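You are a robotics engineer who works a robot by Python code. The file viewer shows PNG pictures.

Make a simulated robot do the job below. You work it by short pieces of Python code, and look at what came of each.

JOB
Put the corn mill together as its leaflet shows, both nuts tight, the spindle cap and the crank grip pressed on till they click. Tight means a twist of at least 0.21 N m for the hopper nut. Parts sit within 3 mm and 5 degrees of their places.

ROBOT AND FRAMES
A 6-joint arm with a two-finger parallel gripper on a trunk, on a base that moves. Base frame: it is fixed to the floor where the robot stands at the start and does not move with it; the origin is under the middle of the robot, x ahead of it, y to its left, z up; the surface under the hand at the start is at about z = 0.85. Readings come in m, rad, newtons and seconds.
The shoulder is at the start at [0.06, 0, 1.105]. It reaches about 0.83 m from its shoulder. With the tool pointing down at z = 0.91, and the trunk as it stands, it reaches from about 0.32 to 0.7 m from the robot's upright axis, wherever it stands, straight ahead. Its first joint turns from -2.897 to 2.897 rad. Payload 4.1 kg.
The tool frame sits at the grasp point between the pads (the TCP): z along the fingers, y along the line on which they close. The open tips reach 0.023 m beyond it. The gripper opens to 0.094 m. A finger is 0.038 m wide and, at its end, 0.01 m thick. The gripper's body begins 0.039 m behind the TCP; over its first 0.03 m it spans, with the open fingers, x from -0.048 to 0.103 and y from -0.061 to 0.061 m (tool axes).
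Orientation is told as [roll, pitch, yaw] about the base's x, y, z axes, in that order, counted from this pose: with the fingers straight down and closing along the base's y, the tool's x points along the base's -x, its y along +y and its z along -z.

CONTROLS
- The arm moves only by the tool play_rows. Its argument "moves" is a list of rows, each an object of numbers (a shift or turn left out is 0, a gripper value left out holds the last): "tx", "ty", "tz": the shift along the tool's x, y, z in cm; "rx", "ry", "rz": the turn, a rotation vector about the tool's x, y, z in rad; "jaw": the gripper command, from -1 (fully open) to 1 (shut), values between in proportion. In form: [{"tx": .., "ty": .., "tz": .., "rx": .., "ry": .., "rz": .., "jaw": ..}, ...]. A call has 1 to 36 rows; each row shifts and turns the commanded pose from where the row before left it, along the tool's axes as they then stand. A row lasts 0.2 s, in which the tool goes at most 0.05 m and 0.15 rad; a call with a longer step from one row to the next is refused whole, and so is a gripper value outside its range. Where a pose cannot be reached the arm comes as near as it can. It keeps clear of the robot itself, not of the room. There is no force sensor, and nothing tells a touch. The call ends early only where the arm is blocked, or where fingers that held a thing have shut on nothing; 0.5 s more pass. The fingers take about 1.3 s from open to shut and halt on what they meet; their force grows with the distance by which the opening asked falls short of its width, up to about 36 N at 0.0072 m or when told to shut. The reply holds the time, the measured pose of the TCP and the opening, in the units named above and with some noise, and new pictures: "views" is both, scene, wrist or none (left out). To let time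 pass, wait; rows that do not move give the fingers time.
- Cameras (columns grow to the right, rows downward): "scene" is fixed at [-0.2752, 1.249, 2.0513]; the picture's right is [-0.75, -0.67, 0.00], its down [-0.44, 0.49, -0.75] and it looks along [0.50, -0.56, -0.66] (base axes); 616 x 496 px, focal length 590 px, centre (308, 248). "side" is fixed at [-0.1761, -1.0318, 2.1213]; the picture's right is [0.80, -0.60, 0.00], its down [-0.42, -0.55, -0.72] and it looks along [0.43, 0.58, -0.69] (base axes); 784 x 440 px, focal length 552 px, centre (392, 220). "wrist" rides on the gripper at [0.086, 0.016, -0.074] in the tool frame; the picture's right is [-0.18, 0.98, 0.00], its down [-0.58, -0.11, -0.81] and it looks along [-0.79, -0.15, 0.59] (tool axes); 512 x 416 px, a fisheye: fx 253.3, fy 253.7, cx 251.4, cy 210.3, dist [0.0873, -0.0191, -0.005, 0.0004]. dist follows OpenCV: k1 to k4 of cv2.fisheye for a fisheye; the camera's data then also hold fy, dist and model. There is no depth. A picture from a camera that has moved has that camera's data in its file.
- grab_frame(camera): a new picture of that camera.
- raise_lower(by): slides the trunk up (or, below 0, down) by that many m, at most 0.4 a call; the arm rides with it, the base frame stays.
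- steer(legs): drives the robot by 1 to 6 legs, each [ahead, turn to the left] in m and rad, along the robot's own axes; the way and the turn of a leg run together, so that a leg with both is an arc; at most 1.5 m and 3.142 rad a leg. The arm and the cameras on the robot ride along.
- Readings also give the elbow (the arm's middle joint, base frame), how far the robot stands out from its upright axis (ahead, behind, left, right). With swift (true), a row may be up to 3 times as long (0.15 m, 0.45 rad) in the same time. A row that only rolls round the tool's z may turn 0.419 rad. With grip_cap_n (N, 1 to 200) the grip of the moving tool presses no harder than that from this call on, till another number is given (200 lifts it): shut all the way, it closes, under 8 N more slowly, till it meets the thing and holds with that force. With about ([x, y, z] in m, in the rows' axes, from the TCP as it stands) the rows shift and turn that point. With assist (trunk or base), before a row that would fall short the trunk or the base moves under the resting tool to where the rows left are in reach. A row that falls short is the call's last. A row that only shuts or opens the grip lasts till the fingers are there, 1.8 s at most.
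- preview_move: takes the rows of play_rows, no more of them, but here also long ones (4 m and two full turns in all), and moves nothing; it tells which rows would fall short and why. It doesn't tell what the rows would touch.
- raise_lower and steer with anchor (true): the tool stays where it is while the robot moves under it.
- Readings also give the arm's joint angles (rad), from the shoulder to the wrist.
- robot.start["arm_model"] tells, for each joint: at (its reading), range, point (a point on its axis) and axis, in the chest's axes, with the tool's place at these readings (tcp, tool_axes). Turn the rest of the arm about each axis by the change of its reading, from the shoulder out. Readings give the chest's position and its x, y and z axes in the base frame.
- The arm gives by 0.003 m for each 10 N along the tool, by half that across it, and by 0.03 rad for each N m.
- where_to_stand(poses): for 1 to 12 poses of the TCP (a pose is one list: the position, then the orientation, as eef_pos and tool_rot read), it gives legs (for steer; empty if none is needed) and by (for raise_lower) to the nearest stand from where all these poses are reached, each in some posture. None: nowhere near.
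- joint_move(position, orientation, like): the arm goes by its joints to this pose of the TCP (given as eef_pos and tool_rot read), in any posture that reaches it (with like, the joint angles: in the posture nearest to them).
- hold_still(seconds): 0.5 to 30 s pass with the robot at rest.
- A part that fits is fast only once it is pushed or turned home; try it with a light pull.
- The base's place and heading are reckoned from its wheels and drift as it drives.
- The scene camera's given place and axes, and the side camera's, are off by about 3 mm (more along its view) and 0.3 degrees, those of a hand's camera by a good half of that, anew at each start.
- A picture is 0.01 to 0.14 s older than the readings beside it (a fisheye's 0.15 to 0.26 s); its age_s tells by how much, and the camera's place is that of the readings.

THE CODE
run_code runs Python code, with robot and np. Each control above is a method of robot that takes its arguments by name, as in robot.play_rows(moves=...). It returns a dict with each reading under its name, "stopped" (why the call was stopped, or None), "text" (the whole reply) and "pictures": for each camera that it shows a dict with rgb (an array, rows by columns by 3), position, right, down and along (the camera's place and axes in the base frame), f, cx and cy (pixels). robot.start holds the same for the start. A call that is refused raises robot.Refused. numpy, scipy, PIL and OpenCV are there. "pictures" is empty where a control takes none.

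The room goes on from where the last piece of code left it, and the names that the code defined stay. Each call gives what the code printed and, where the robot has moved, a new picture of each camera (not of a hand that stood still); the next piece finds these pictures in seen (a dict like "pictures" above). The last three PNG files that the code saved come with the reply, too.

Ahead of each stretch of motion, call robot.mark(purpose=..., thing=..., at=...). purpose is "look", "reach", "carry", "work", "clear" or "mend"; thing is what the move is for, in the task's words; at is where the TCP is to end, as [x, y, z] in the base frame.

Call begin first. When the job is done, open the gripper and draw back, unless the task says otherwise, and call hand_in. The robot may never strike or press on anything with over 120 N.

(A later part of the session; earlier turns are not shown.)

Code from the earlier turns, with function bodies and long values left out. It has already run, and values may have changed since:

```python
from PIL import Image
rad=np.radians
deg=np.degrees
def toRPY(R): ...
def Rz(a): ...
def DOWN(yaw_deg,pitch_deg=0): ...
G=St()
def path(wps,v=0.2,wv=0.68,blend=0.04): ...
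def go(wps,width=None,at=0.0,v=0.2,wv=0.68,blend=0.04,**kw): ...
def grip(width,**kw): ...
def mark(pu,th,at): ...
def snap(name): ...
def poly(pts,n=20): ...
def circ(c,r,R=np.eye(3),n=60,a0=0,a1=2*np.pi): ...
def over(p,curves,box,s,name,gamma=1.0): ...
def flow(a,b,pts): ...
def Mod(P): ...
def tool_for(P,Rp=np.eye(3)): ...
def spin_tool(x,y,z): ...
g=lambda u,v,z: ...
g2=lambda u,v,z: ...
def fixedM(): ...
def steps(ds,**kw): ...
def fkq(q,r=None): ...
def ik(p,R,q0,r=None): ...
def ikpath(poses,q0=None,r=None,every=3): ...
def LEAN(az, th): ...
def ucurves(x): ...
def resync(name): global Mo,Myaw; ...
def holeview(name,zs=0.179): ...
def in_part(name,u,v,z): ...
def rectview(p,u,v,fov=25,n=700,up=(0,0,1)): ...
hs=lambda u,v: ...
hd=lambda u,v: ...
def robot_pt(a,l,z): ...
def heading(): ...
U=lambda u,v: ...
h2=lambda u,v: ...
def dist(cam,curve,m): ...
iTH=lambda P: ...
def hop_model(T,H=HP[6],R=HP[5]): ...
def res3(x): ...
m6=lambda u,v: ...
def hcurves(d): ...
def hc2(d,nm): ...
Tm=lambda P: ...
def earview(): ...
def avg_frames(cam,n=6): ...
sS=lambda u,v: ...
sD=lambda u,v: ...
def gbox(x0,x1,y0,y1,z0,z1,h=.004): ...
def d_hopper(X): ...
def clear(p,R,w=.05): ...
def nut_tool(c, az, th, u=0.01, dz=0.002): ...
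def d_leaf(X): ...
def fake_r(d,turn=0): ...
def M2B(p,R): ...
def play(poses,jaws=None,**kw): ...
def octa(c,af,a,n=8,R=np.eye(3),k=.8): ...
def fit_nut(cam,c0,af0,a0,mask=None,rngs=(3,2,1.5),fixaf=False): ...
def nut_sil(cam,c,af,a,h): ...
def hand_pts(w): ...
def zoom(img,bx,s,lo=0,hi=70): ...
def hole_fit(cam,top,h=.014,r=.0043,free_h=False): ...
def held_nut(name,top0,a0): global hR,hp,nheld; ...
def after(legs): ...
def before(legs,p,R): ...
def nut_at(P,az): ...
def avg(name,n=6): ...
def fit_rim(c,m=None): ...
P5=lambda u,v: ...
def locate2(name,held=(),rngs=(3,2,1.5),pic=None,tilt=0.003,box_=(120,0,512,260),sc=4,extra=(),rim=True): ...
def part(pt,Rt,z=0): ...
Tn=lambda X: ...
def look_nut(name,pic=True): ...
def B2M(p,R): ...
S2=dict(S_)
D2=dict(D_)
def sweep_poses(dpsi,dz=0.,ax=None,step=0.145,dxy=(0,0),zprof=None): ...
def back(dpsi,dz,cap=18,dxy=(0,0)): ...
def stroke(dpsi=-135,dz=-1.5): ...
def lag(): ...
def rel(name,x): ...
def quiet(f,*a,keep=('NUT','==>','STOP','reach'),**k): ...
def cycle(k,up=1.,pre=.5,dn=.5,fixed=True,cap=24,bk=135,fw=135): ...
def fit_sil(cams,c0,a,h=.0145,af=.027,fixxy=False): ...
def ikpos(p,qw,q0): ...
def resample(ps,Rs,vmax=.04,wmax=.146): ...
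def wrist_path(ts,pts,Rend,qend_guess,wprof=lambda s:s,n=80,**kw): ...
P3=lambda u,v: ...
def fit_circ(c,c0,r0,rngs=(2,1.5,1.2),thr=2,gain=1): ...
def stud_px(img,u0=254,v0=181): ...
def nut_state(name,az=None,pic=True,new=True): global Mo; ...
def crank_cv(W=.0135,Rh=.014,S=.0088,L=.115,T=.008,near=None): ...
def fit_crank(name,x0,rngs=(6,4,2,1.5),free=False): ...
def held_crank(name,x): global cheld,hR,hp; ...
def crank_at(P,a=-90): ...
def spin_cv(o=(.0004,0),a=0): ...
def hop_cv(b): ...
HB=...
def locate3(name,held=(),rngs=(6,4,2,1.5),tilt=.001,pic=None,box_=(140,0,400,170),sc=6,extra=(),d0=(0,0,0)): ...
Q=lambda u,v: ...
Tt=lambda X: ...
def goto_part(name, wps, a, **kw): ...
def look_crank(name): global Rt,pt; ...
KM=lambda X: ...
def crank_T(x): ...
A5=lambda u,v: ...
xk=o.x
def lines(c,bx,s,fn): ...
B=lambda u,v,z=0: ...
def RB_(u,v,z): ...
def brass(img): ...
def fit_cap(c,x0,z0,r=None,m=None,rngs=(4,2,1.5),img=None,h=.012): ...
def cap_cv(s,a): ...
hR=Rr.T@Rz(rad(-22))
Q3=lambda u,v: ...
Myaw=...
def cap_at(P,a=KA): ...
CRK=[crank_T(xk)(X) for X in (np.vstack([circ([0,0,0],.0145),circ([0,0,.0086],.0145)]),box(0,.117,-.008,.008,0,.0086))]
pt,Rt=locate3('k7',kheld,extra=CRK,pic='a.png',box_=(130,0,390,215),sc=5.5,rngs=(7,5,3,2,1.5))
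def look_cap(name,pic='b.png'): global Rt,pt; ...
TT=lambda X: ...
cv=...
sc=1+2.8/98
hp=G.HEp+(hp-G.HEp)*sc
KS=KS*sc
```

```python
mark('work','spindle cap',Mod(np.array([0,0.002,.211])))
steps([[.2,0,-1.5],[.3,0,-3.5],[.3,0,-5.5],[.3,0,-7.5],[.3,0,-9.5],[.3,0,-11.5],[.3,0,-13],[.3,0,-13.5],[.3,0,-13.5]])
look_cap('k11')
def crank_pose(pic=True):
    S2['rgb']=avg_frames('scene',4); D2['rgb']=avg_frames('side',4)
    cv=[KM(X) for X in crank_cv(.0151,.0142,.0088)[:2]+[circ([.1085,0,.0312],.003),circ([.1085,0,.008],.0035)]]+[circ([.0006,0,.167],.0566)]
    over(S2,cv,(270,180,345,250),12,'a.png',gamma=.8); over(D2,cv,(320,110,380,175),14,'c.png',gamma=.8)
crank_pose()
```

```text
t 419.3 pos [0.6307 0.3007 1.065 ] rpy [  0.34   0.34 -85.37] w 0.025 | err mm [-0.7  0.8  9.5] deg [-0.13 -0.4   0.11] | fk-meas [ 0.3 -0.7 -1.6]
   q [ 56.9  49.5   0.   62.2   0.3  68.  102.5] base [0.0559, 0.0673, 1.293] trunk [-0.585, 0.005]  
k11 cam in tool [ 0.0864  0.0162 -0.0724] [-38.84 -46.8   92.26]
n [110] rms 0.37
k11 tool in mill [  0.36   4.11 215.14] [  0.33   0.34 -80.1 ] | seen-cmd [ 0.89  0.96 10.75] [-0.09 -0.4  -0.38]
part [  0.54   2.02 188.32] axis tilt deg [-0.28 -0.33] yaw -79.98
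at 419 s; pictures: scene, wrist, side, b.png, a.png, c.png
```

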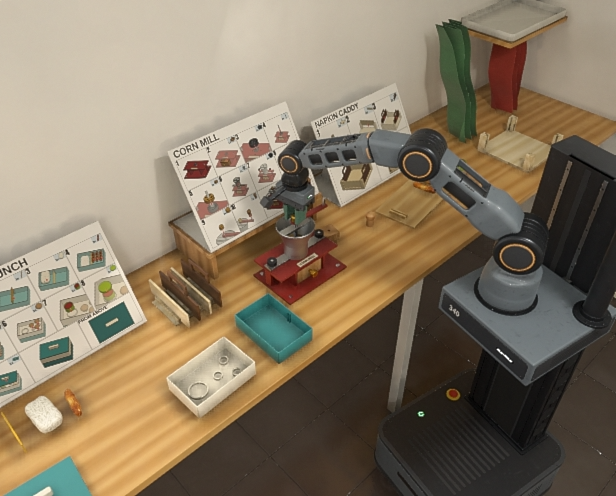

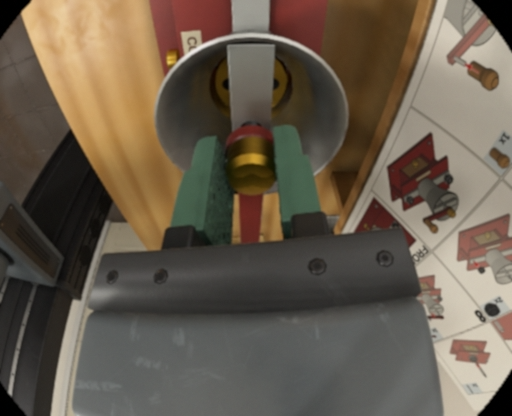

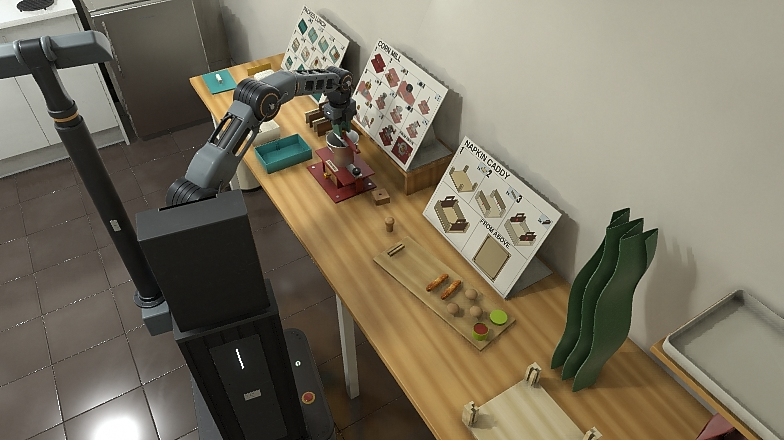

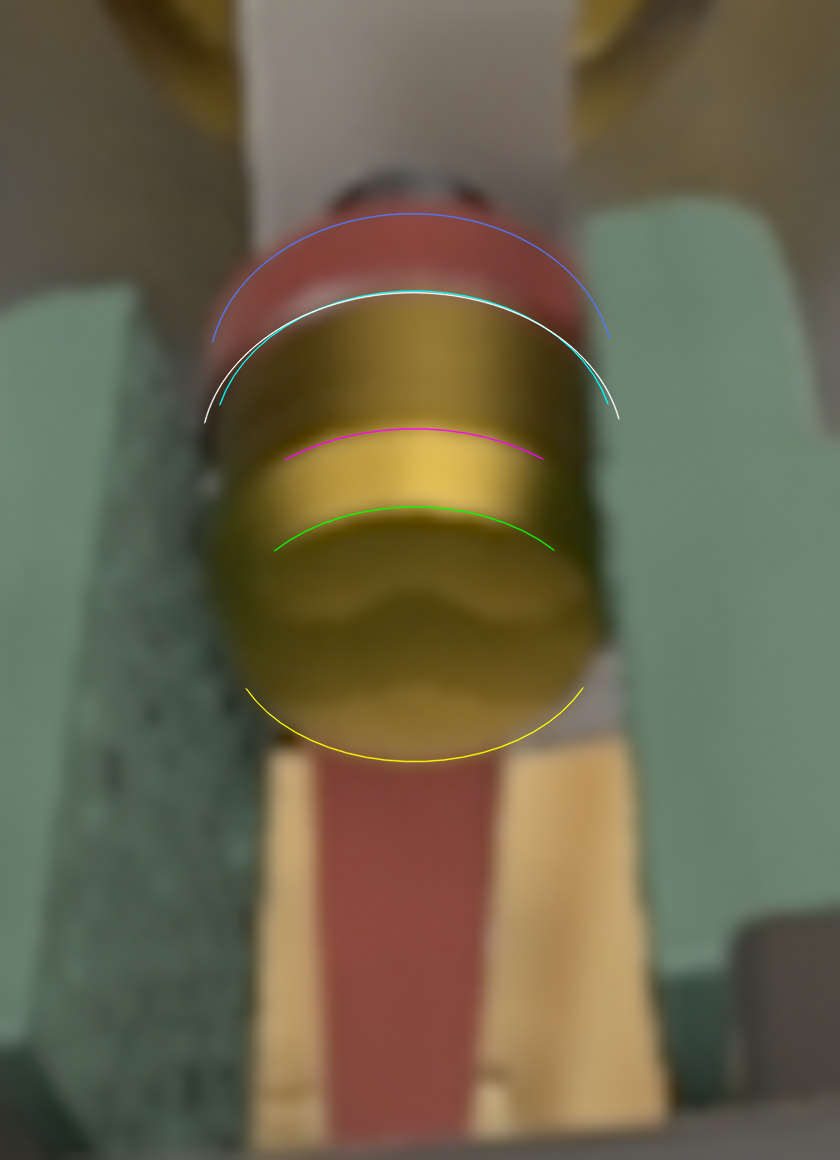

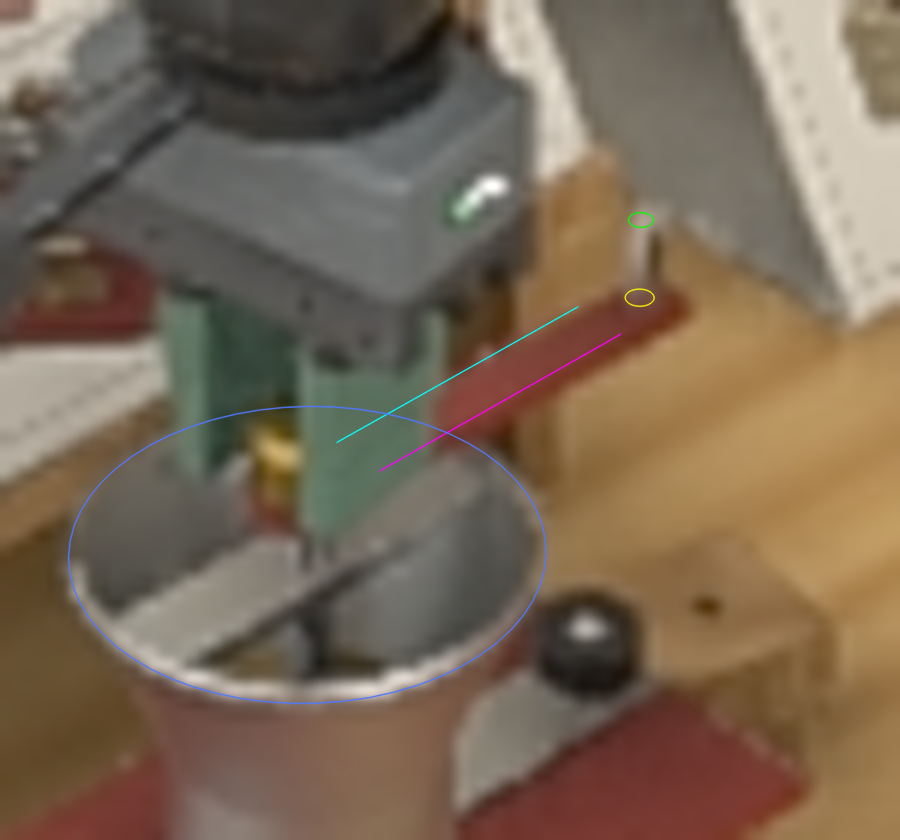

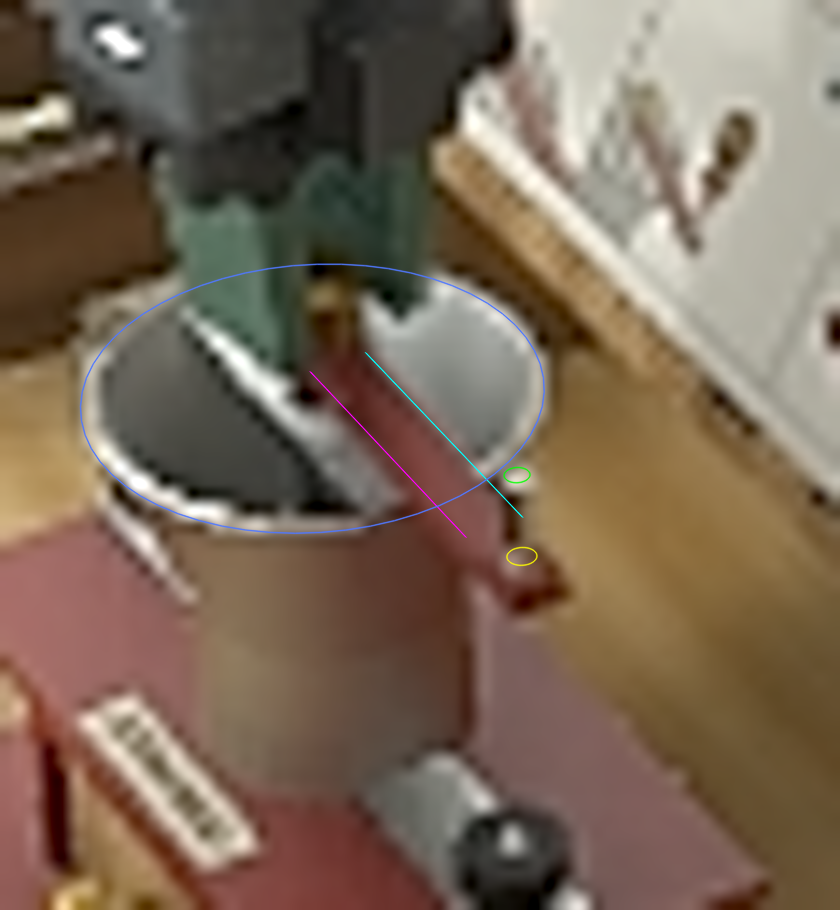

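```python
import inspect
print(G.p, toRPY(G.R), G.d)
print(G.r['text'] if isinstance(G.r,dict) else G.r)
```

```text
[0.6314 0.2999 1.0555] [-0.0008  0.0088 -1.492 ] [ 0.8863  0.9616 10.7497]
time_s: 419.3
eef_pos: [0.6307, 0.3007, 1.065]
tool_rot: [0.006, 0.006, -1.49]
grip_width: 0.025
joint angles: [0.993, 0.864, 0.0, 1.086, 0.005, 1.187, 1.789]
elbow: [0.3235, 0.2028, 1.3305]
joints allow a turn about the tool's z of: [1.222, -4.712]
trunk travel left (down, up): [-0.585, 0.005]
robot x, y, heading: [0.0559, 0.0673, 1.293]
stands out: [0.495, 0.255, 0.277, 0.546]
chest position: [0.053, 0.0675, 1.1556]
chest axes: [[0.2738, 0.9618, 0.0007], [-0.9618, 0.2738, -0.0008], [-0.001, -0.0004, 1.0]]
at 419 s; pictures: none, as the robot has not moved
```

```python
G.d=np.array([0.9,-1.4,9.5])
look_cap('k12')
crank_pose()
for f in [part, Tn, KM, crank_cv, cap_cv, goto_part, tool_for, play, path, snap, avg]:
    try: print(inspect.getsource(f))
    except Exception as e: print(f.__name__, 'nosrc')
print(KS, hp)
```

```text
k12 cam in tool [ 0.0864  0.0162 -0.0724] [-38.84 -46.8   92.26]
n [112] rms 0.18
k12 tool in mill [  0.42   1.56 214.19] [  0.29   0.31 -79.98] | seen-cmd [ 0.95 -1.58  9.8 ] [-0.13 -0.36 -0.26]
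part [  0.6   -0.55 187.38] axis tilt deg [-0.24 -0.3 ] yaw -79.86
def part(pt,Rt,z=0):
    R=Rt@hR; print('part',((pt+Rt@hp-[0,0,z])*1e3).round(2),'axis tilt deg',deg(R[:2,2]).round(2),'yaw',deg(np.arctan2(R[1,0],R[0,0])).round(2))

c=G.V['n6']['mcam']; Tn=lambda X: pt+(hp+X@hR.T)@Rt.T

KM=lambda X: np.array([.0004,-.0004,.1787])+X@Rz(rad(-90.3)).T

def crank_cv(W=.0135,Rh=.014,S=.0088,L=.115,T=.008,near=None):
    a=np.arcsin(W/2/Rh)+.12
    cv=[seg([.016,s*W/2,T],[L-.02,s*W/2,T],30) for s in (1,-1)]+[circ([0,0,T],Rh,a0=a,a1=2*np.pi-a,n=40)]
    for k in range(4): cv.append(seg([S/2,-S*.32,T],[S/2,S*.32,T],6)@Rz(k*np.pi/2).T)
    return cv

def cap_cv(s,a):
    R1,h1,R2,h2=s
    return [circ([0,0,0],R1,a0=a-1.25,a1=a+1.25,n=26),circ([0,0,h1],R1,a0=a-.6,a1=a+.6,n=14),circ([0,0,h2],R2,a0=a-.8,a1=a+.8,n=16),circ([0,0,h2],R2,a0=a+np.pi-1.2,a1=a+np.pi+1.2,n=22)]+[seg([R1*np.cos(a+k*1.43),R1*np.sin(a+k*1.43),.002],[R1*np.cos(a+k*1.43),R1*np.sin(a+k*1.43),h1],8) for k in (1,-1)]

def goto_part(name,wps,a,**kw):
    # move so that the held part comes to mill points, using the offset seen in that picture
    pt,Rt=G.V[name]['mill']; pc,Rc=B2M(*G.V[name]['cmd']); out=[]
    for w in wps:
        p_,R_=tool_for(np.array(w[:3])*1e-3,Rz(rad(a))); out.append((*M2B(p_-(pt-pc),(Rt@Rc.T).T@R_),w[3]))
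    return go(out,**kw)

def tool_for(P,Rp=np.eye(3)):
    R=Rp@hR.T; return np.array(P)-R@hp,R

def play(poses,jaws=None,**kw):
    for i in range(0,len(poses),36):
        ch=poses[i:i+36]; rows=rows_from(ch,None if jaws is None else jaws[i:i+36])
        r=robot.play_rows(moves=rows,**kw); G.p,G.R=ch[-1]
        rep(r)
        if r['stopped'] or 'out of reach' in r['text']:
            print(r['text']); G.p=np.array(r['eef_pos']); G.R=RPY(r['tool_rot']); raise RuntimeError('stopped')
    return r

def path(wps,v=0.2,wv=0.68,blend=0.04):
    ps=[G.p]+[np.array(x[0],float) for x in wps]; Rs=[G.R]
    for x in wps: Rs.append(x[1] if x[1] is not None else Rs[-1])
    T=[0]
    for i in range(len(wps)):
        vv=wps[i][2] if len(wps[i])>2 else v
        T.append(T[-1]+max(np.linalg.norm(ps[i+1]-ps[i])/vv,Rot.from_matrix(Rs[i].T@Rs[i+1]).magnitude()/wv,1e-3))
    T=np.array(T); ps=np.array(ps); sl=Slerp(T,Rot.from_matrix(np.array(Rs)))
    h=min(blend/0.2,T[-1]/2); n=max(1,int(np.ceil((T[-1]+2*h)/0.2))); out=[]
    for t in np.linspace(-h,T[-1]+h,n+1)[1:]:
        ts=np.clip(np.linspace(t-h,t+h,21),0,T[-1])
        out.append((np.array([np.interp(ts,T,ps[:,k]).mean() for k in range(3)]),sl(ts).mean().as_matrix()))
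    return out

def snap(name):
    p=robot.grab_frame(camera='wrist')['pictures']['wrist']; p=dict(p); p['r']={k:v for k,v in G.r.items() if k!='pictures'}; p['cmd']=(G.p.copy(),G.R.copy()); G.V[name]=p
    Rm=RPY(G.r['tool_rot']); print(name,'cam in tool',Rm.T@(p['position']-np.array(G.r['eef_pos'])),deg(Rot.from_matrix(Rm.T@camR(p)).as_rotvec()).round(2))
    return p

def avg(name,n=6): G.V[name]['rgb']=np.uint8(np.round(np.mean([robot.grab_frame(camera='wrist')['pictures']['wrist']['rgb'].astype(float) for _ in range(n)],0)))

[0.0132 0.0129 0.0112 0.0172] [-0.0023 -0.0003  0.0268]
at 419 s; pictures: b.png, a.png, c.png
```

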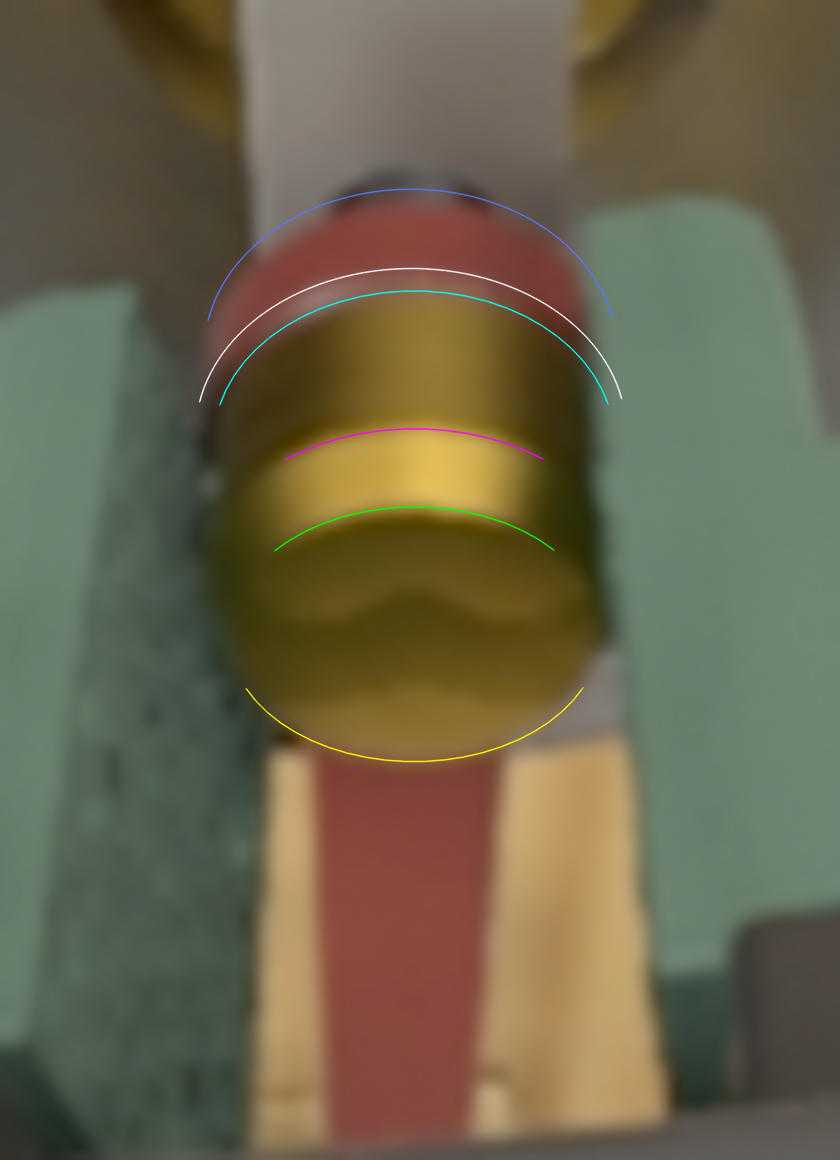

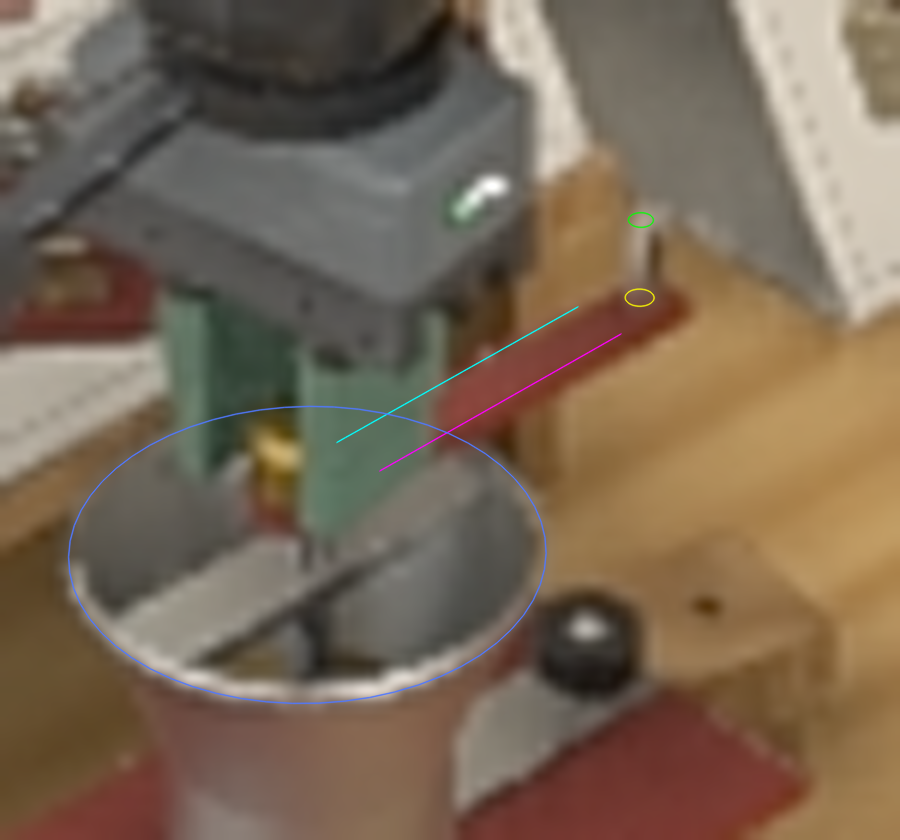

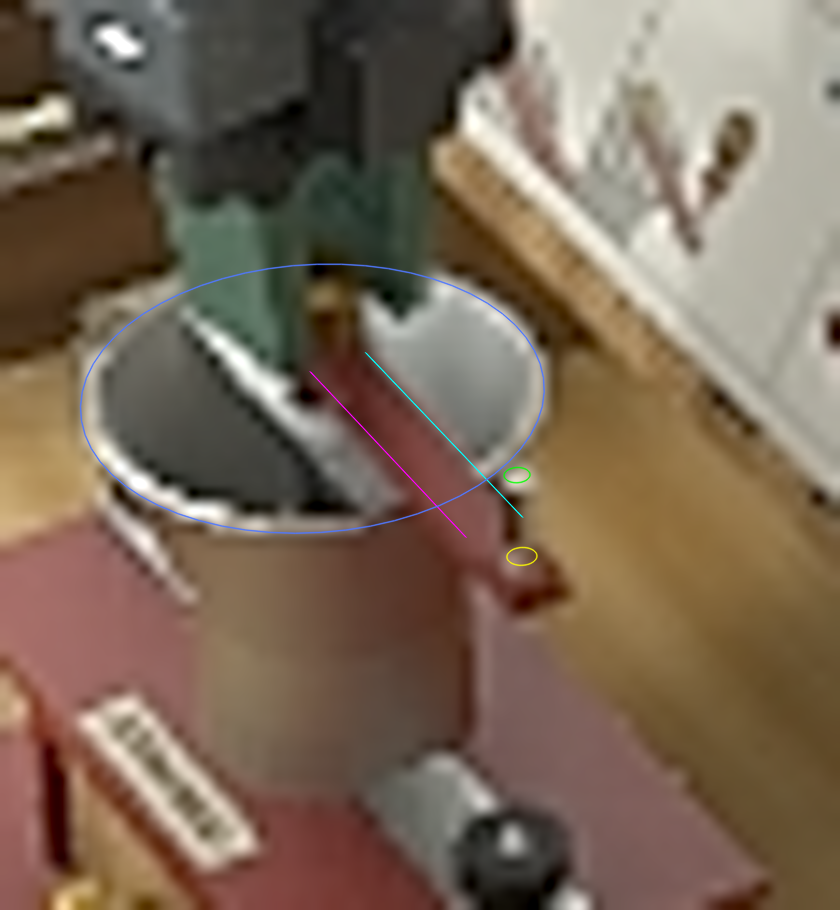

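```python
mark('work','spindle cap',G.p+[0,0,.007])
steps([[0,0,-1.5],[0,0,-3],[0,0,-3]])
G.d=np.array([0.9,-1.5,12.3]); look_cap('k13')
```

```text
t 420.0 pos [0.6304 0.3008 1.0649] rpy [  0.63   0.29 -85.31] w 0.025 | err mm [-1.   0.9 12.4] deg [-0.16 -0.69  0.17] | fk-meas [ 0.6  0.1 -1. ]
   q [ 56.8  49.4   0.   62.4   0.2  67.6 102.6] base [0.0559, 0.0673, 1.293] trunk [-0.585, 0.005]  
k13 cam in tool [ 0.0872  0.0165 -0.0731] [-38.73 -46.77  92.49]
n [112] rms 0.19
k13 tool in mill [  0.06   1.58 214.06] [  0.56   0.27 -79.97] | seen-cmd [ 0.59 -1.57 12.68] [-0.12 -0.64 -0.25]
part [  0.36  -0.52 187.25] axis tilt deg [-0.51 -0.31] yaw -79.85
at 420 s; pictures: scene, wrist, side, b.png
```

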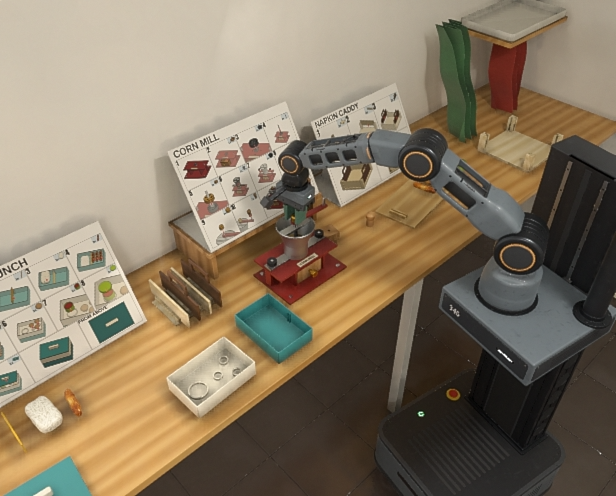

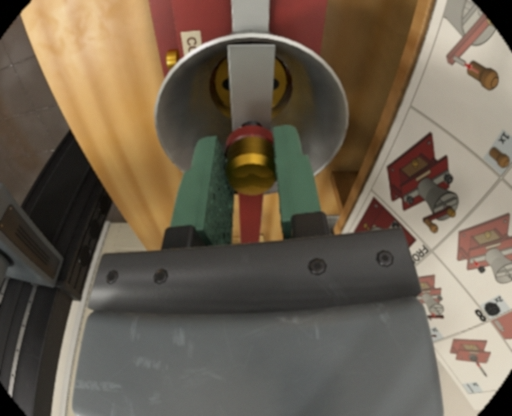

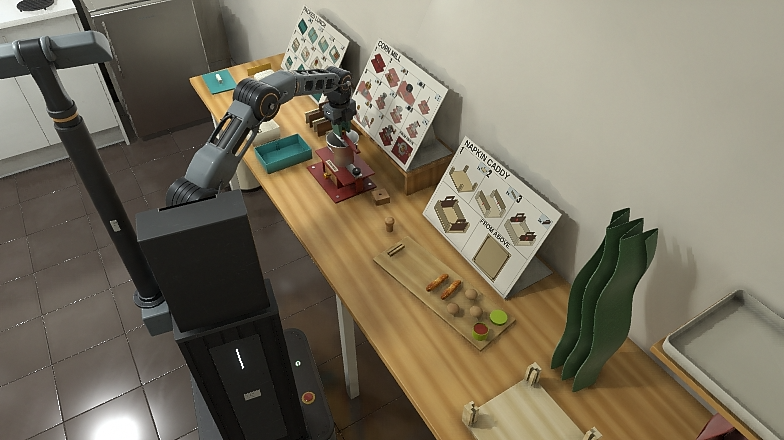

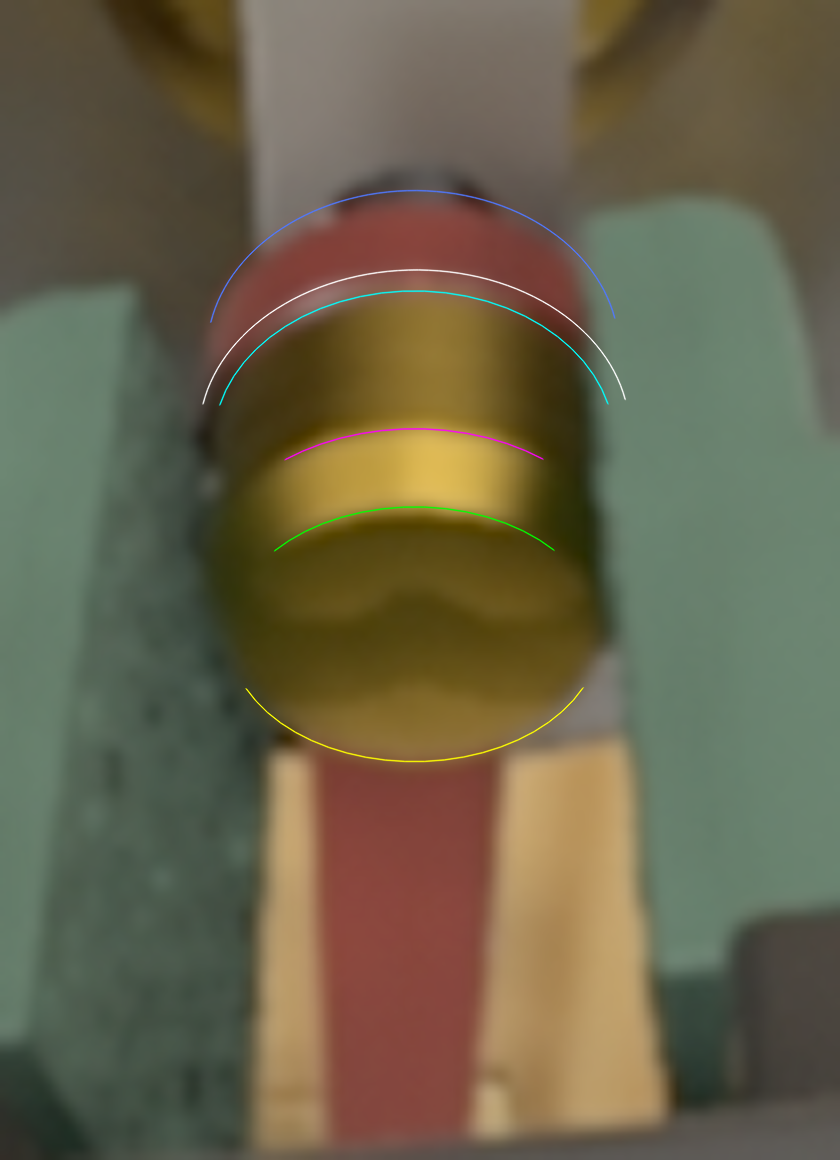

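```python
mark('work','spindle cap',G.p+[0,0,.0125])
steps([[0,0,4],[0,0,8],[0,0,11],[0,0,12.5],[0,0,12.5]])
G.d=np.array([0.9,-1.5,1.0]); look_cap('k14')
```

```text
t 421.1 pos [0.6306 0.3011 1.0655] rpy [  0.17   0.23 -85.31] w 0.025 | err mm [-0.8  1.2  0.5] deg [-0.25 -0.24  0.17] | fk-meas [ 0.3  0.4 -0.6]
   q [ 56.8  49.2   0.   62.4   0.1  68.2 102.7] base [0.0559, 0.0673, 1.293] trunk [-0.585, 0.005]  
k14 cam in tool [ 0.0887  0.0165 -0.0719] [-38.9  -46.97  92.33]
n [112] rms 0.18
k14 tool in mill [  0.58   1.65 214.17] [  0.1    0.21 -79.98] | seen-cmd [ 1.11 -1.49  0.28] [-0.26 -0.2  -0.26]
part [  0.67  -0.52 187.36] axis tilt deg [-0.08 -0.17] yaw -79.87
at 421 s; pictures: scene, wrist, side, b.png
```

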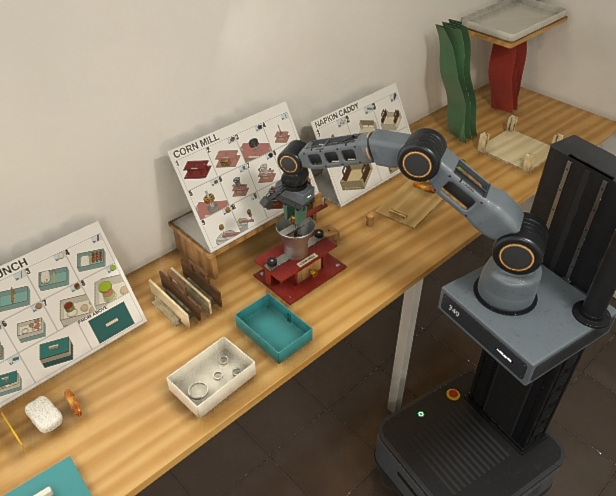

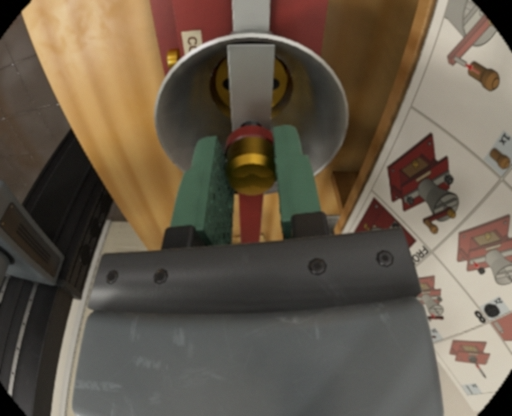

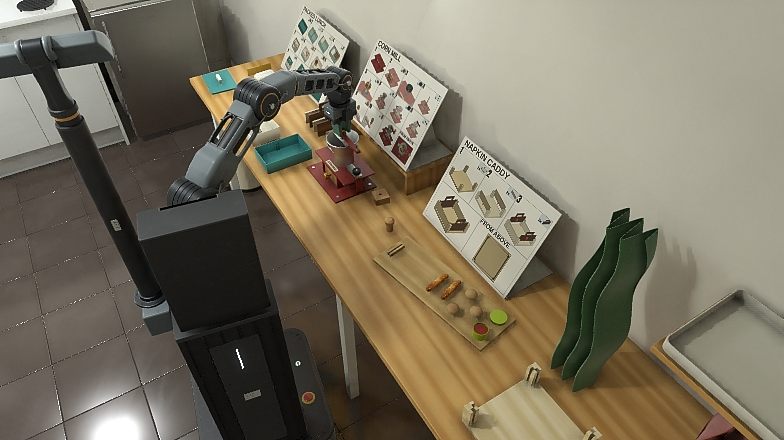

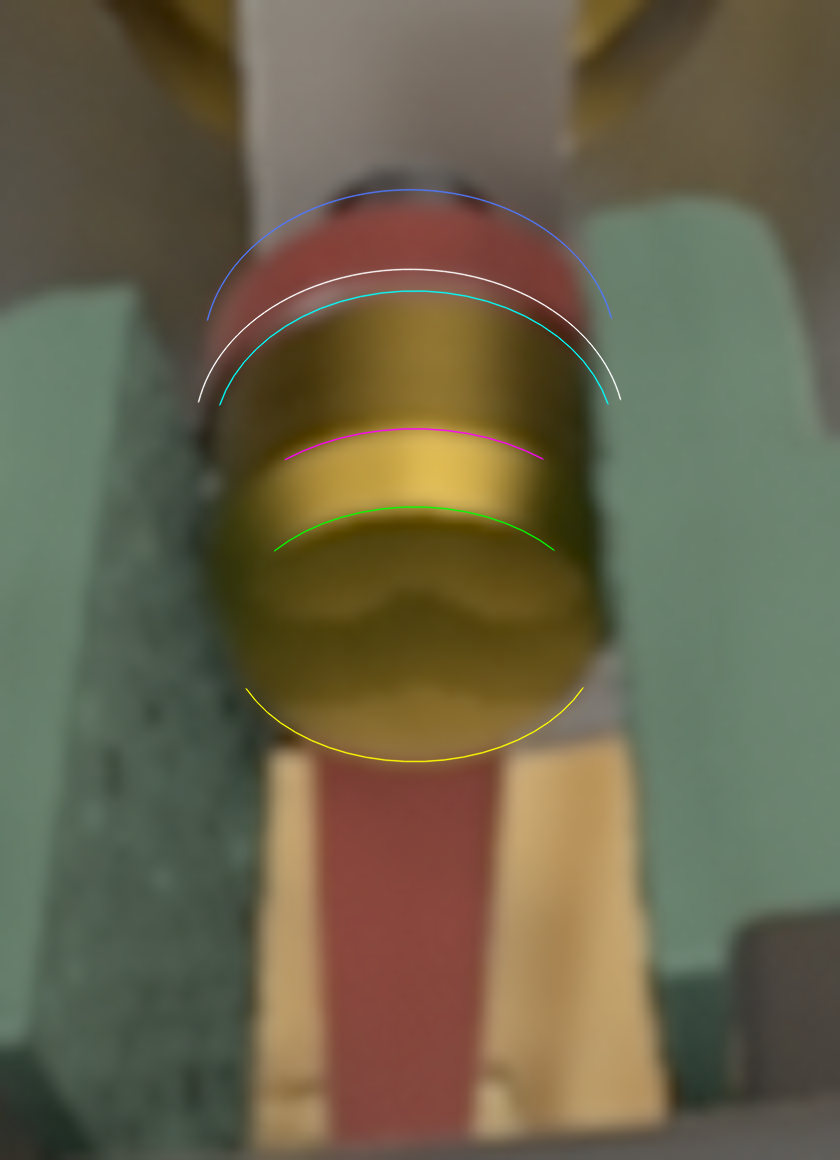

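```python
for k in [k for k in G.V if k.startswith('k')]:
    V=G.V[k]; print(k, ((np.array(V['r']['eef_pos'])-V['cmd'][0])*1e3).round(1), (V['mill'][0]*1e3).round(1) if 'mill' in V else None)
steps([[0,0,1.3],[0,0,2.5],[0,0,2.5]])
G.d=np.array([1.0,-1.5,-1.0]); look_cap('k15')
```

```text
k1 [0. 0. 0.] None
k2 [0. 0. 0.] None
k3 [0.5 1.2 0.3] None
k4 [ 0.6  0.2 -1.2] None
k5 [ 0.  -1.1 -0.6] None
k6 [0. 0. 0.] [-169.2   76.   263.5]
k7 [ 0.8  1.7 -1.2] [  0.6  -1.3 247.7]
k8 [-0.2  1.1  1. ] [  1.1  -1.3 226.8]
k9 [-0.6  0.3  8.5] [ -0.   -0.5 225.6]
k10 [0.9 0.6 0.8] [ -0.3   1.7 220.6]
k11 [-0.7  0.8  9.5] [  0.4   4.1 215.1]
k12 [-0.7  0.8  9.5] [  0.4   1.6 214.2]
k13 [-1.   0.9 12.4] [  0.1   1.6 214.1]
k14 [-0.8  1.2  0.5] [  0.6   1.7 214.2]
t 422.0 pos [0.6322 0.3004 1.066 ] rpy [  0.06   0.34 -85.31] w 0.025 | err mm [ 0.8  0.5 -1.5] deg [-0.15 -0.11  0.17] | fk-meas [-1.3  0.5  2.5]
   q [ 56.9  49.    0.   62.2   0.3  68.6 102.5] base [0.0559, 0.0673, 1.293] trunk [-0.585, 0.005]  
k15 cam in tool [ 0.0883  0.0153 -0.0758] [-38.95 -46.71  92.42]
n [112] rms 0.19
k15 tool in mill [  0.34   1.41 216.89] [  0.05   0.32 -79.91] | seen-cmd [ 0.87 -1.74  0.5 ] [-0.16 -0.13 -0.19]
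part [  0.4   -0.72 190.08] axis tilt deg [-0.01 -0.27] yaw -79.8
at 422 s; pictures: scene, wrist, side, b.png
```

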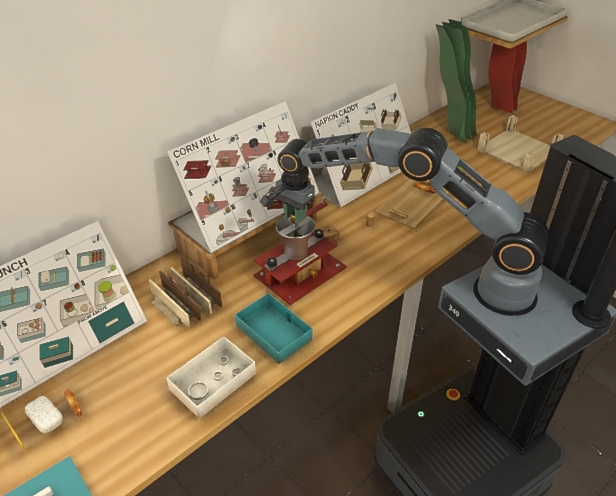

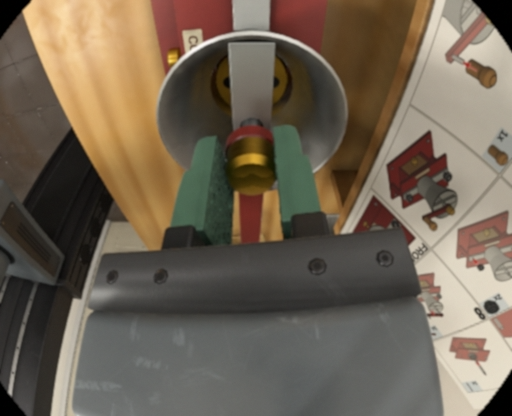

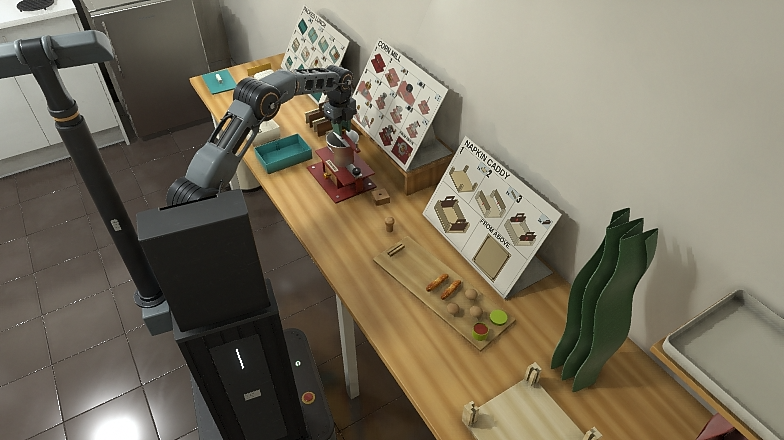

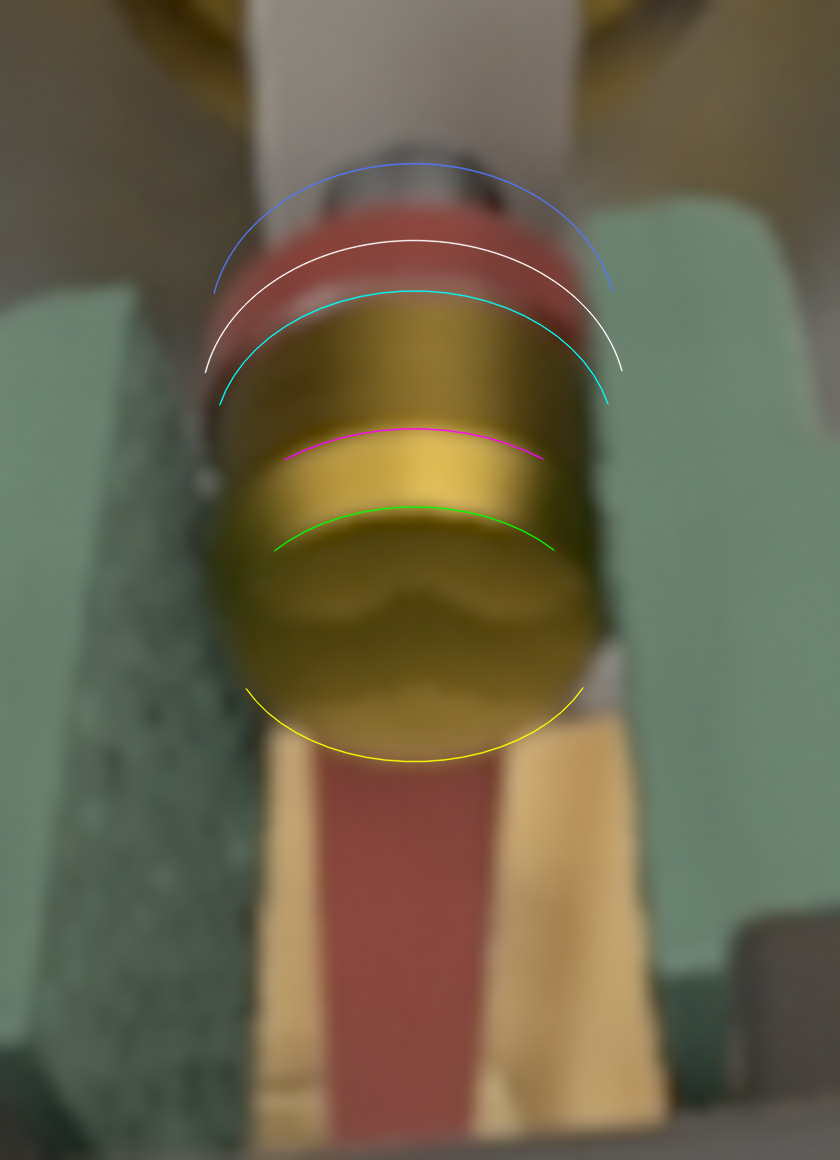

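```python
mark('work','spindle cap',G.p+[0,0,-.003])
steps([[0,0,-2.5],[0,0,-5]])
Rm=Rz(Myaw)
p1=G.p+[0,0,.035]; p2,R2=M2B(np.array([0,-.03,.275]),DOWN(rad(-70)))
print(p2,deg(toRPY(R2)))
mark('clear','spindle cap',p2)
grip(.05)
go([(p1,None,.08),(p2,R2,.12)],blend=.02)
snap('w1'); avg('w1',6)
crank_pose()
```

```text
t 422.6 pos [0.6314 0.3002 1.064 ] rpy [  0.17   0.23 -85.31] w 0.025 | err mm [-0.   0.3  1.5] deg [-0.25 -0.24  0.17] | fk-meas [-0.1  0.4  1.4]
   q [ 56.9  49.3   0.   62.3   0.2  68.2 102.6] base [0.0559, 0.0673, 1.293] trunk [-0.585, 0.005]  
[0.6286 0.2669 1.1261] [ 0.     0.    -6.988]
t 423.6 pos [0.6321 0.3022 1.0641] rpy [  0.17   0.34 -85.31] w 0.0502 | err mm [0.7 2.3 1.6] deg [-0.14 -0.23  0.17] | fk-meas [-1.7 -0.5 -0.1]
   q [ 56.8  49.3   0.   62.5   0.2  68.  102.6] base [0.0559, 0.0673, 1.293] trunk [-0.585, 0.005]  
t 426.7 pos [0.6278 0.2686 1.1265] rpy [-0.06 -0.23 -7.05] w 0.0502 | err mm [-0.8  1.7  0.4] deg [-0.08 -0.22 -0.06] | fk-meas [-0.2 -0.8  1. ]
   q [59.8 43.3  0.  62.  -0.2 74.6 21.4] base [0.0559, 0.0673, 1.293] trunk [-0.585, 0.005]  
w1 cam in tool [ 0.0883  0.0163 -0.0744] [-38.83 -46.79  92.24]
at 427 s; pictures: scene, wrist, side, a.png, c.png
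```

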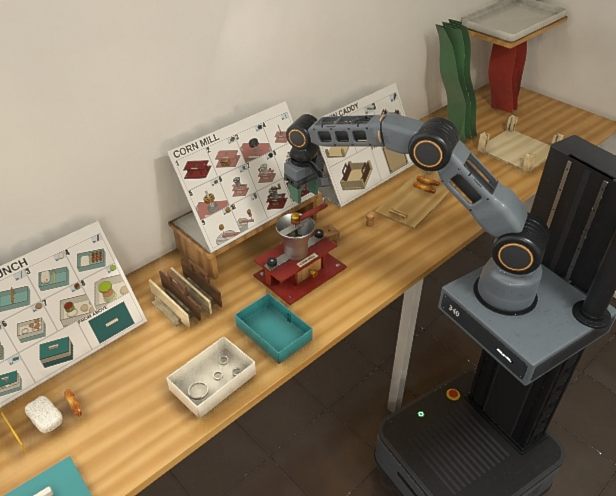

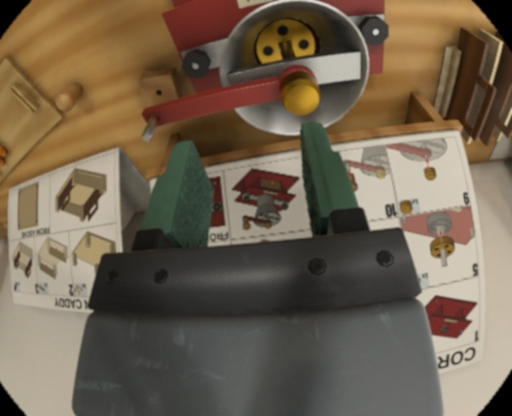

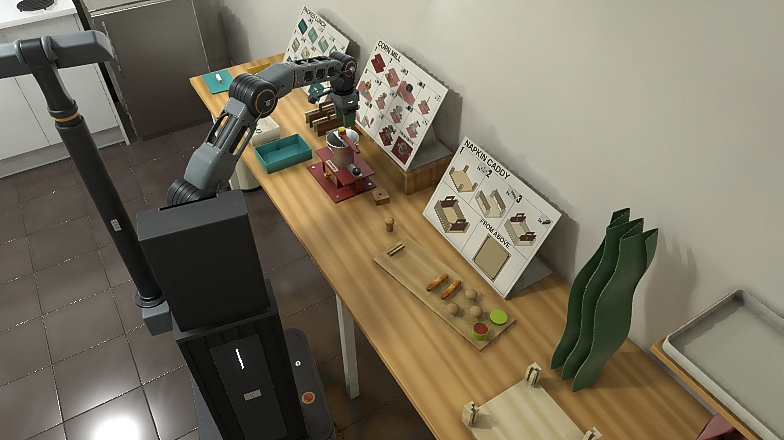

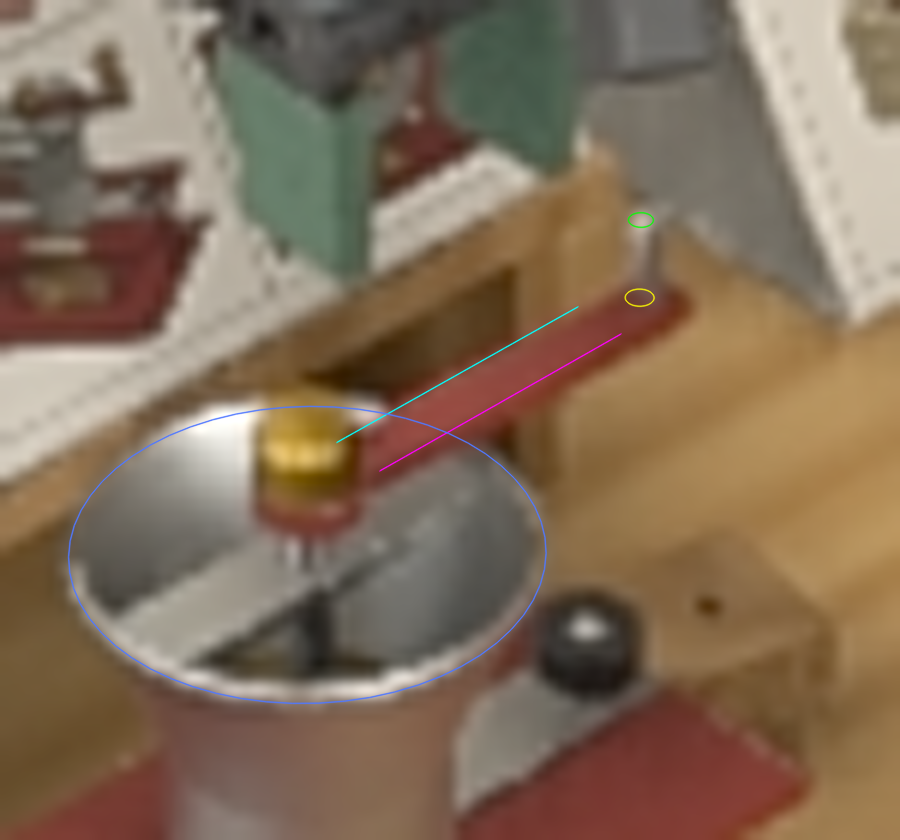

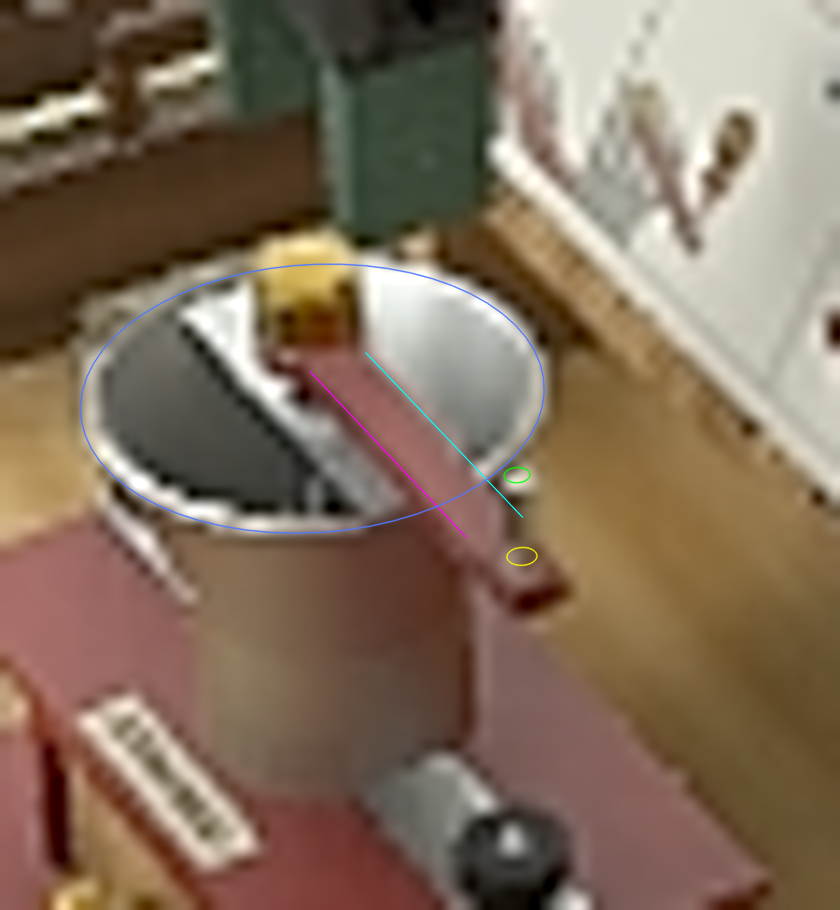

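```python
print(HB,[np.shape(x) for x in CRK])
CAPH=np.vstack([circ([0,0,z],.0145) for z in (.178,.206)])
pt,Rt=locate3('w1',(),extra=list(CRK)+[CAPH],d0=(0.6,-1,2),rngs=(8,6,4,2,1.5),pic='b.png',box_=(120,0,400,160),sc=5)
c=G.V['w1']['mcam']
over(c,[KM(X) for X in crank_cv(.0151,.0142,.0088)[:2]+[circ([.1085,0,.0312],.003),circ([.1085,0,.008],.0035)]],(130,90,200,150),14,'a.png',gamma=.8)
over(c,[],(40,65,100,125),14,'c.png',gamma=.8)
```

```text
[ 0.0006  0.0001 -0.0046  0.0112  0.0506  0.1652  0.0006  0.      0.1671  0.0566] [(120, 3), (280, 3)]
n [119] rms 0.28
w1 tool in mill [ -1.04 -33.59 276.1 ] [-0.11 -0.17 -3.05] | seen-cmd [-1.04 -3.59  1.1 ] [-0.11 -0.17 -1.83]
at 427 s; pictures: b.png, a.png, c.png
```

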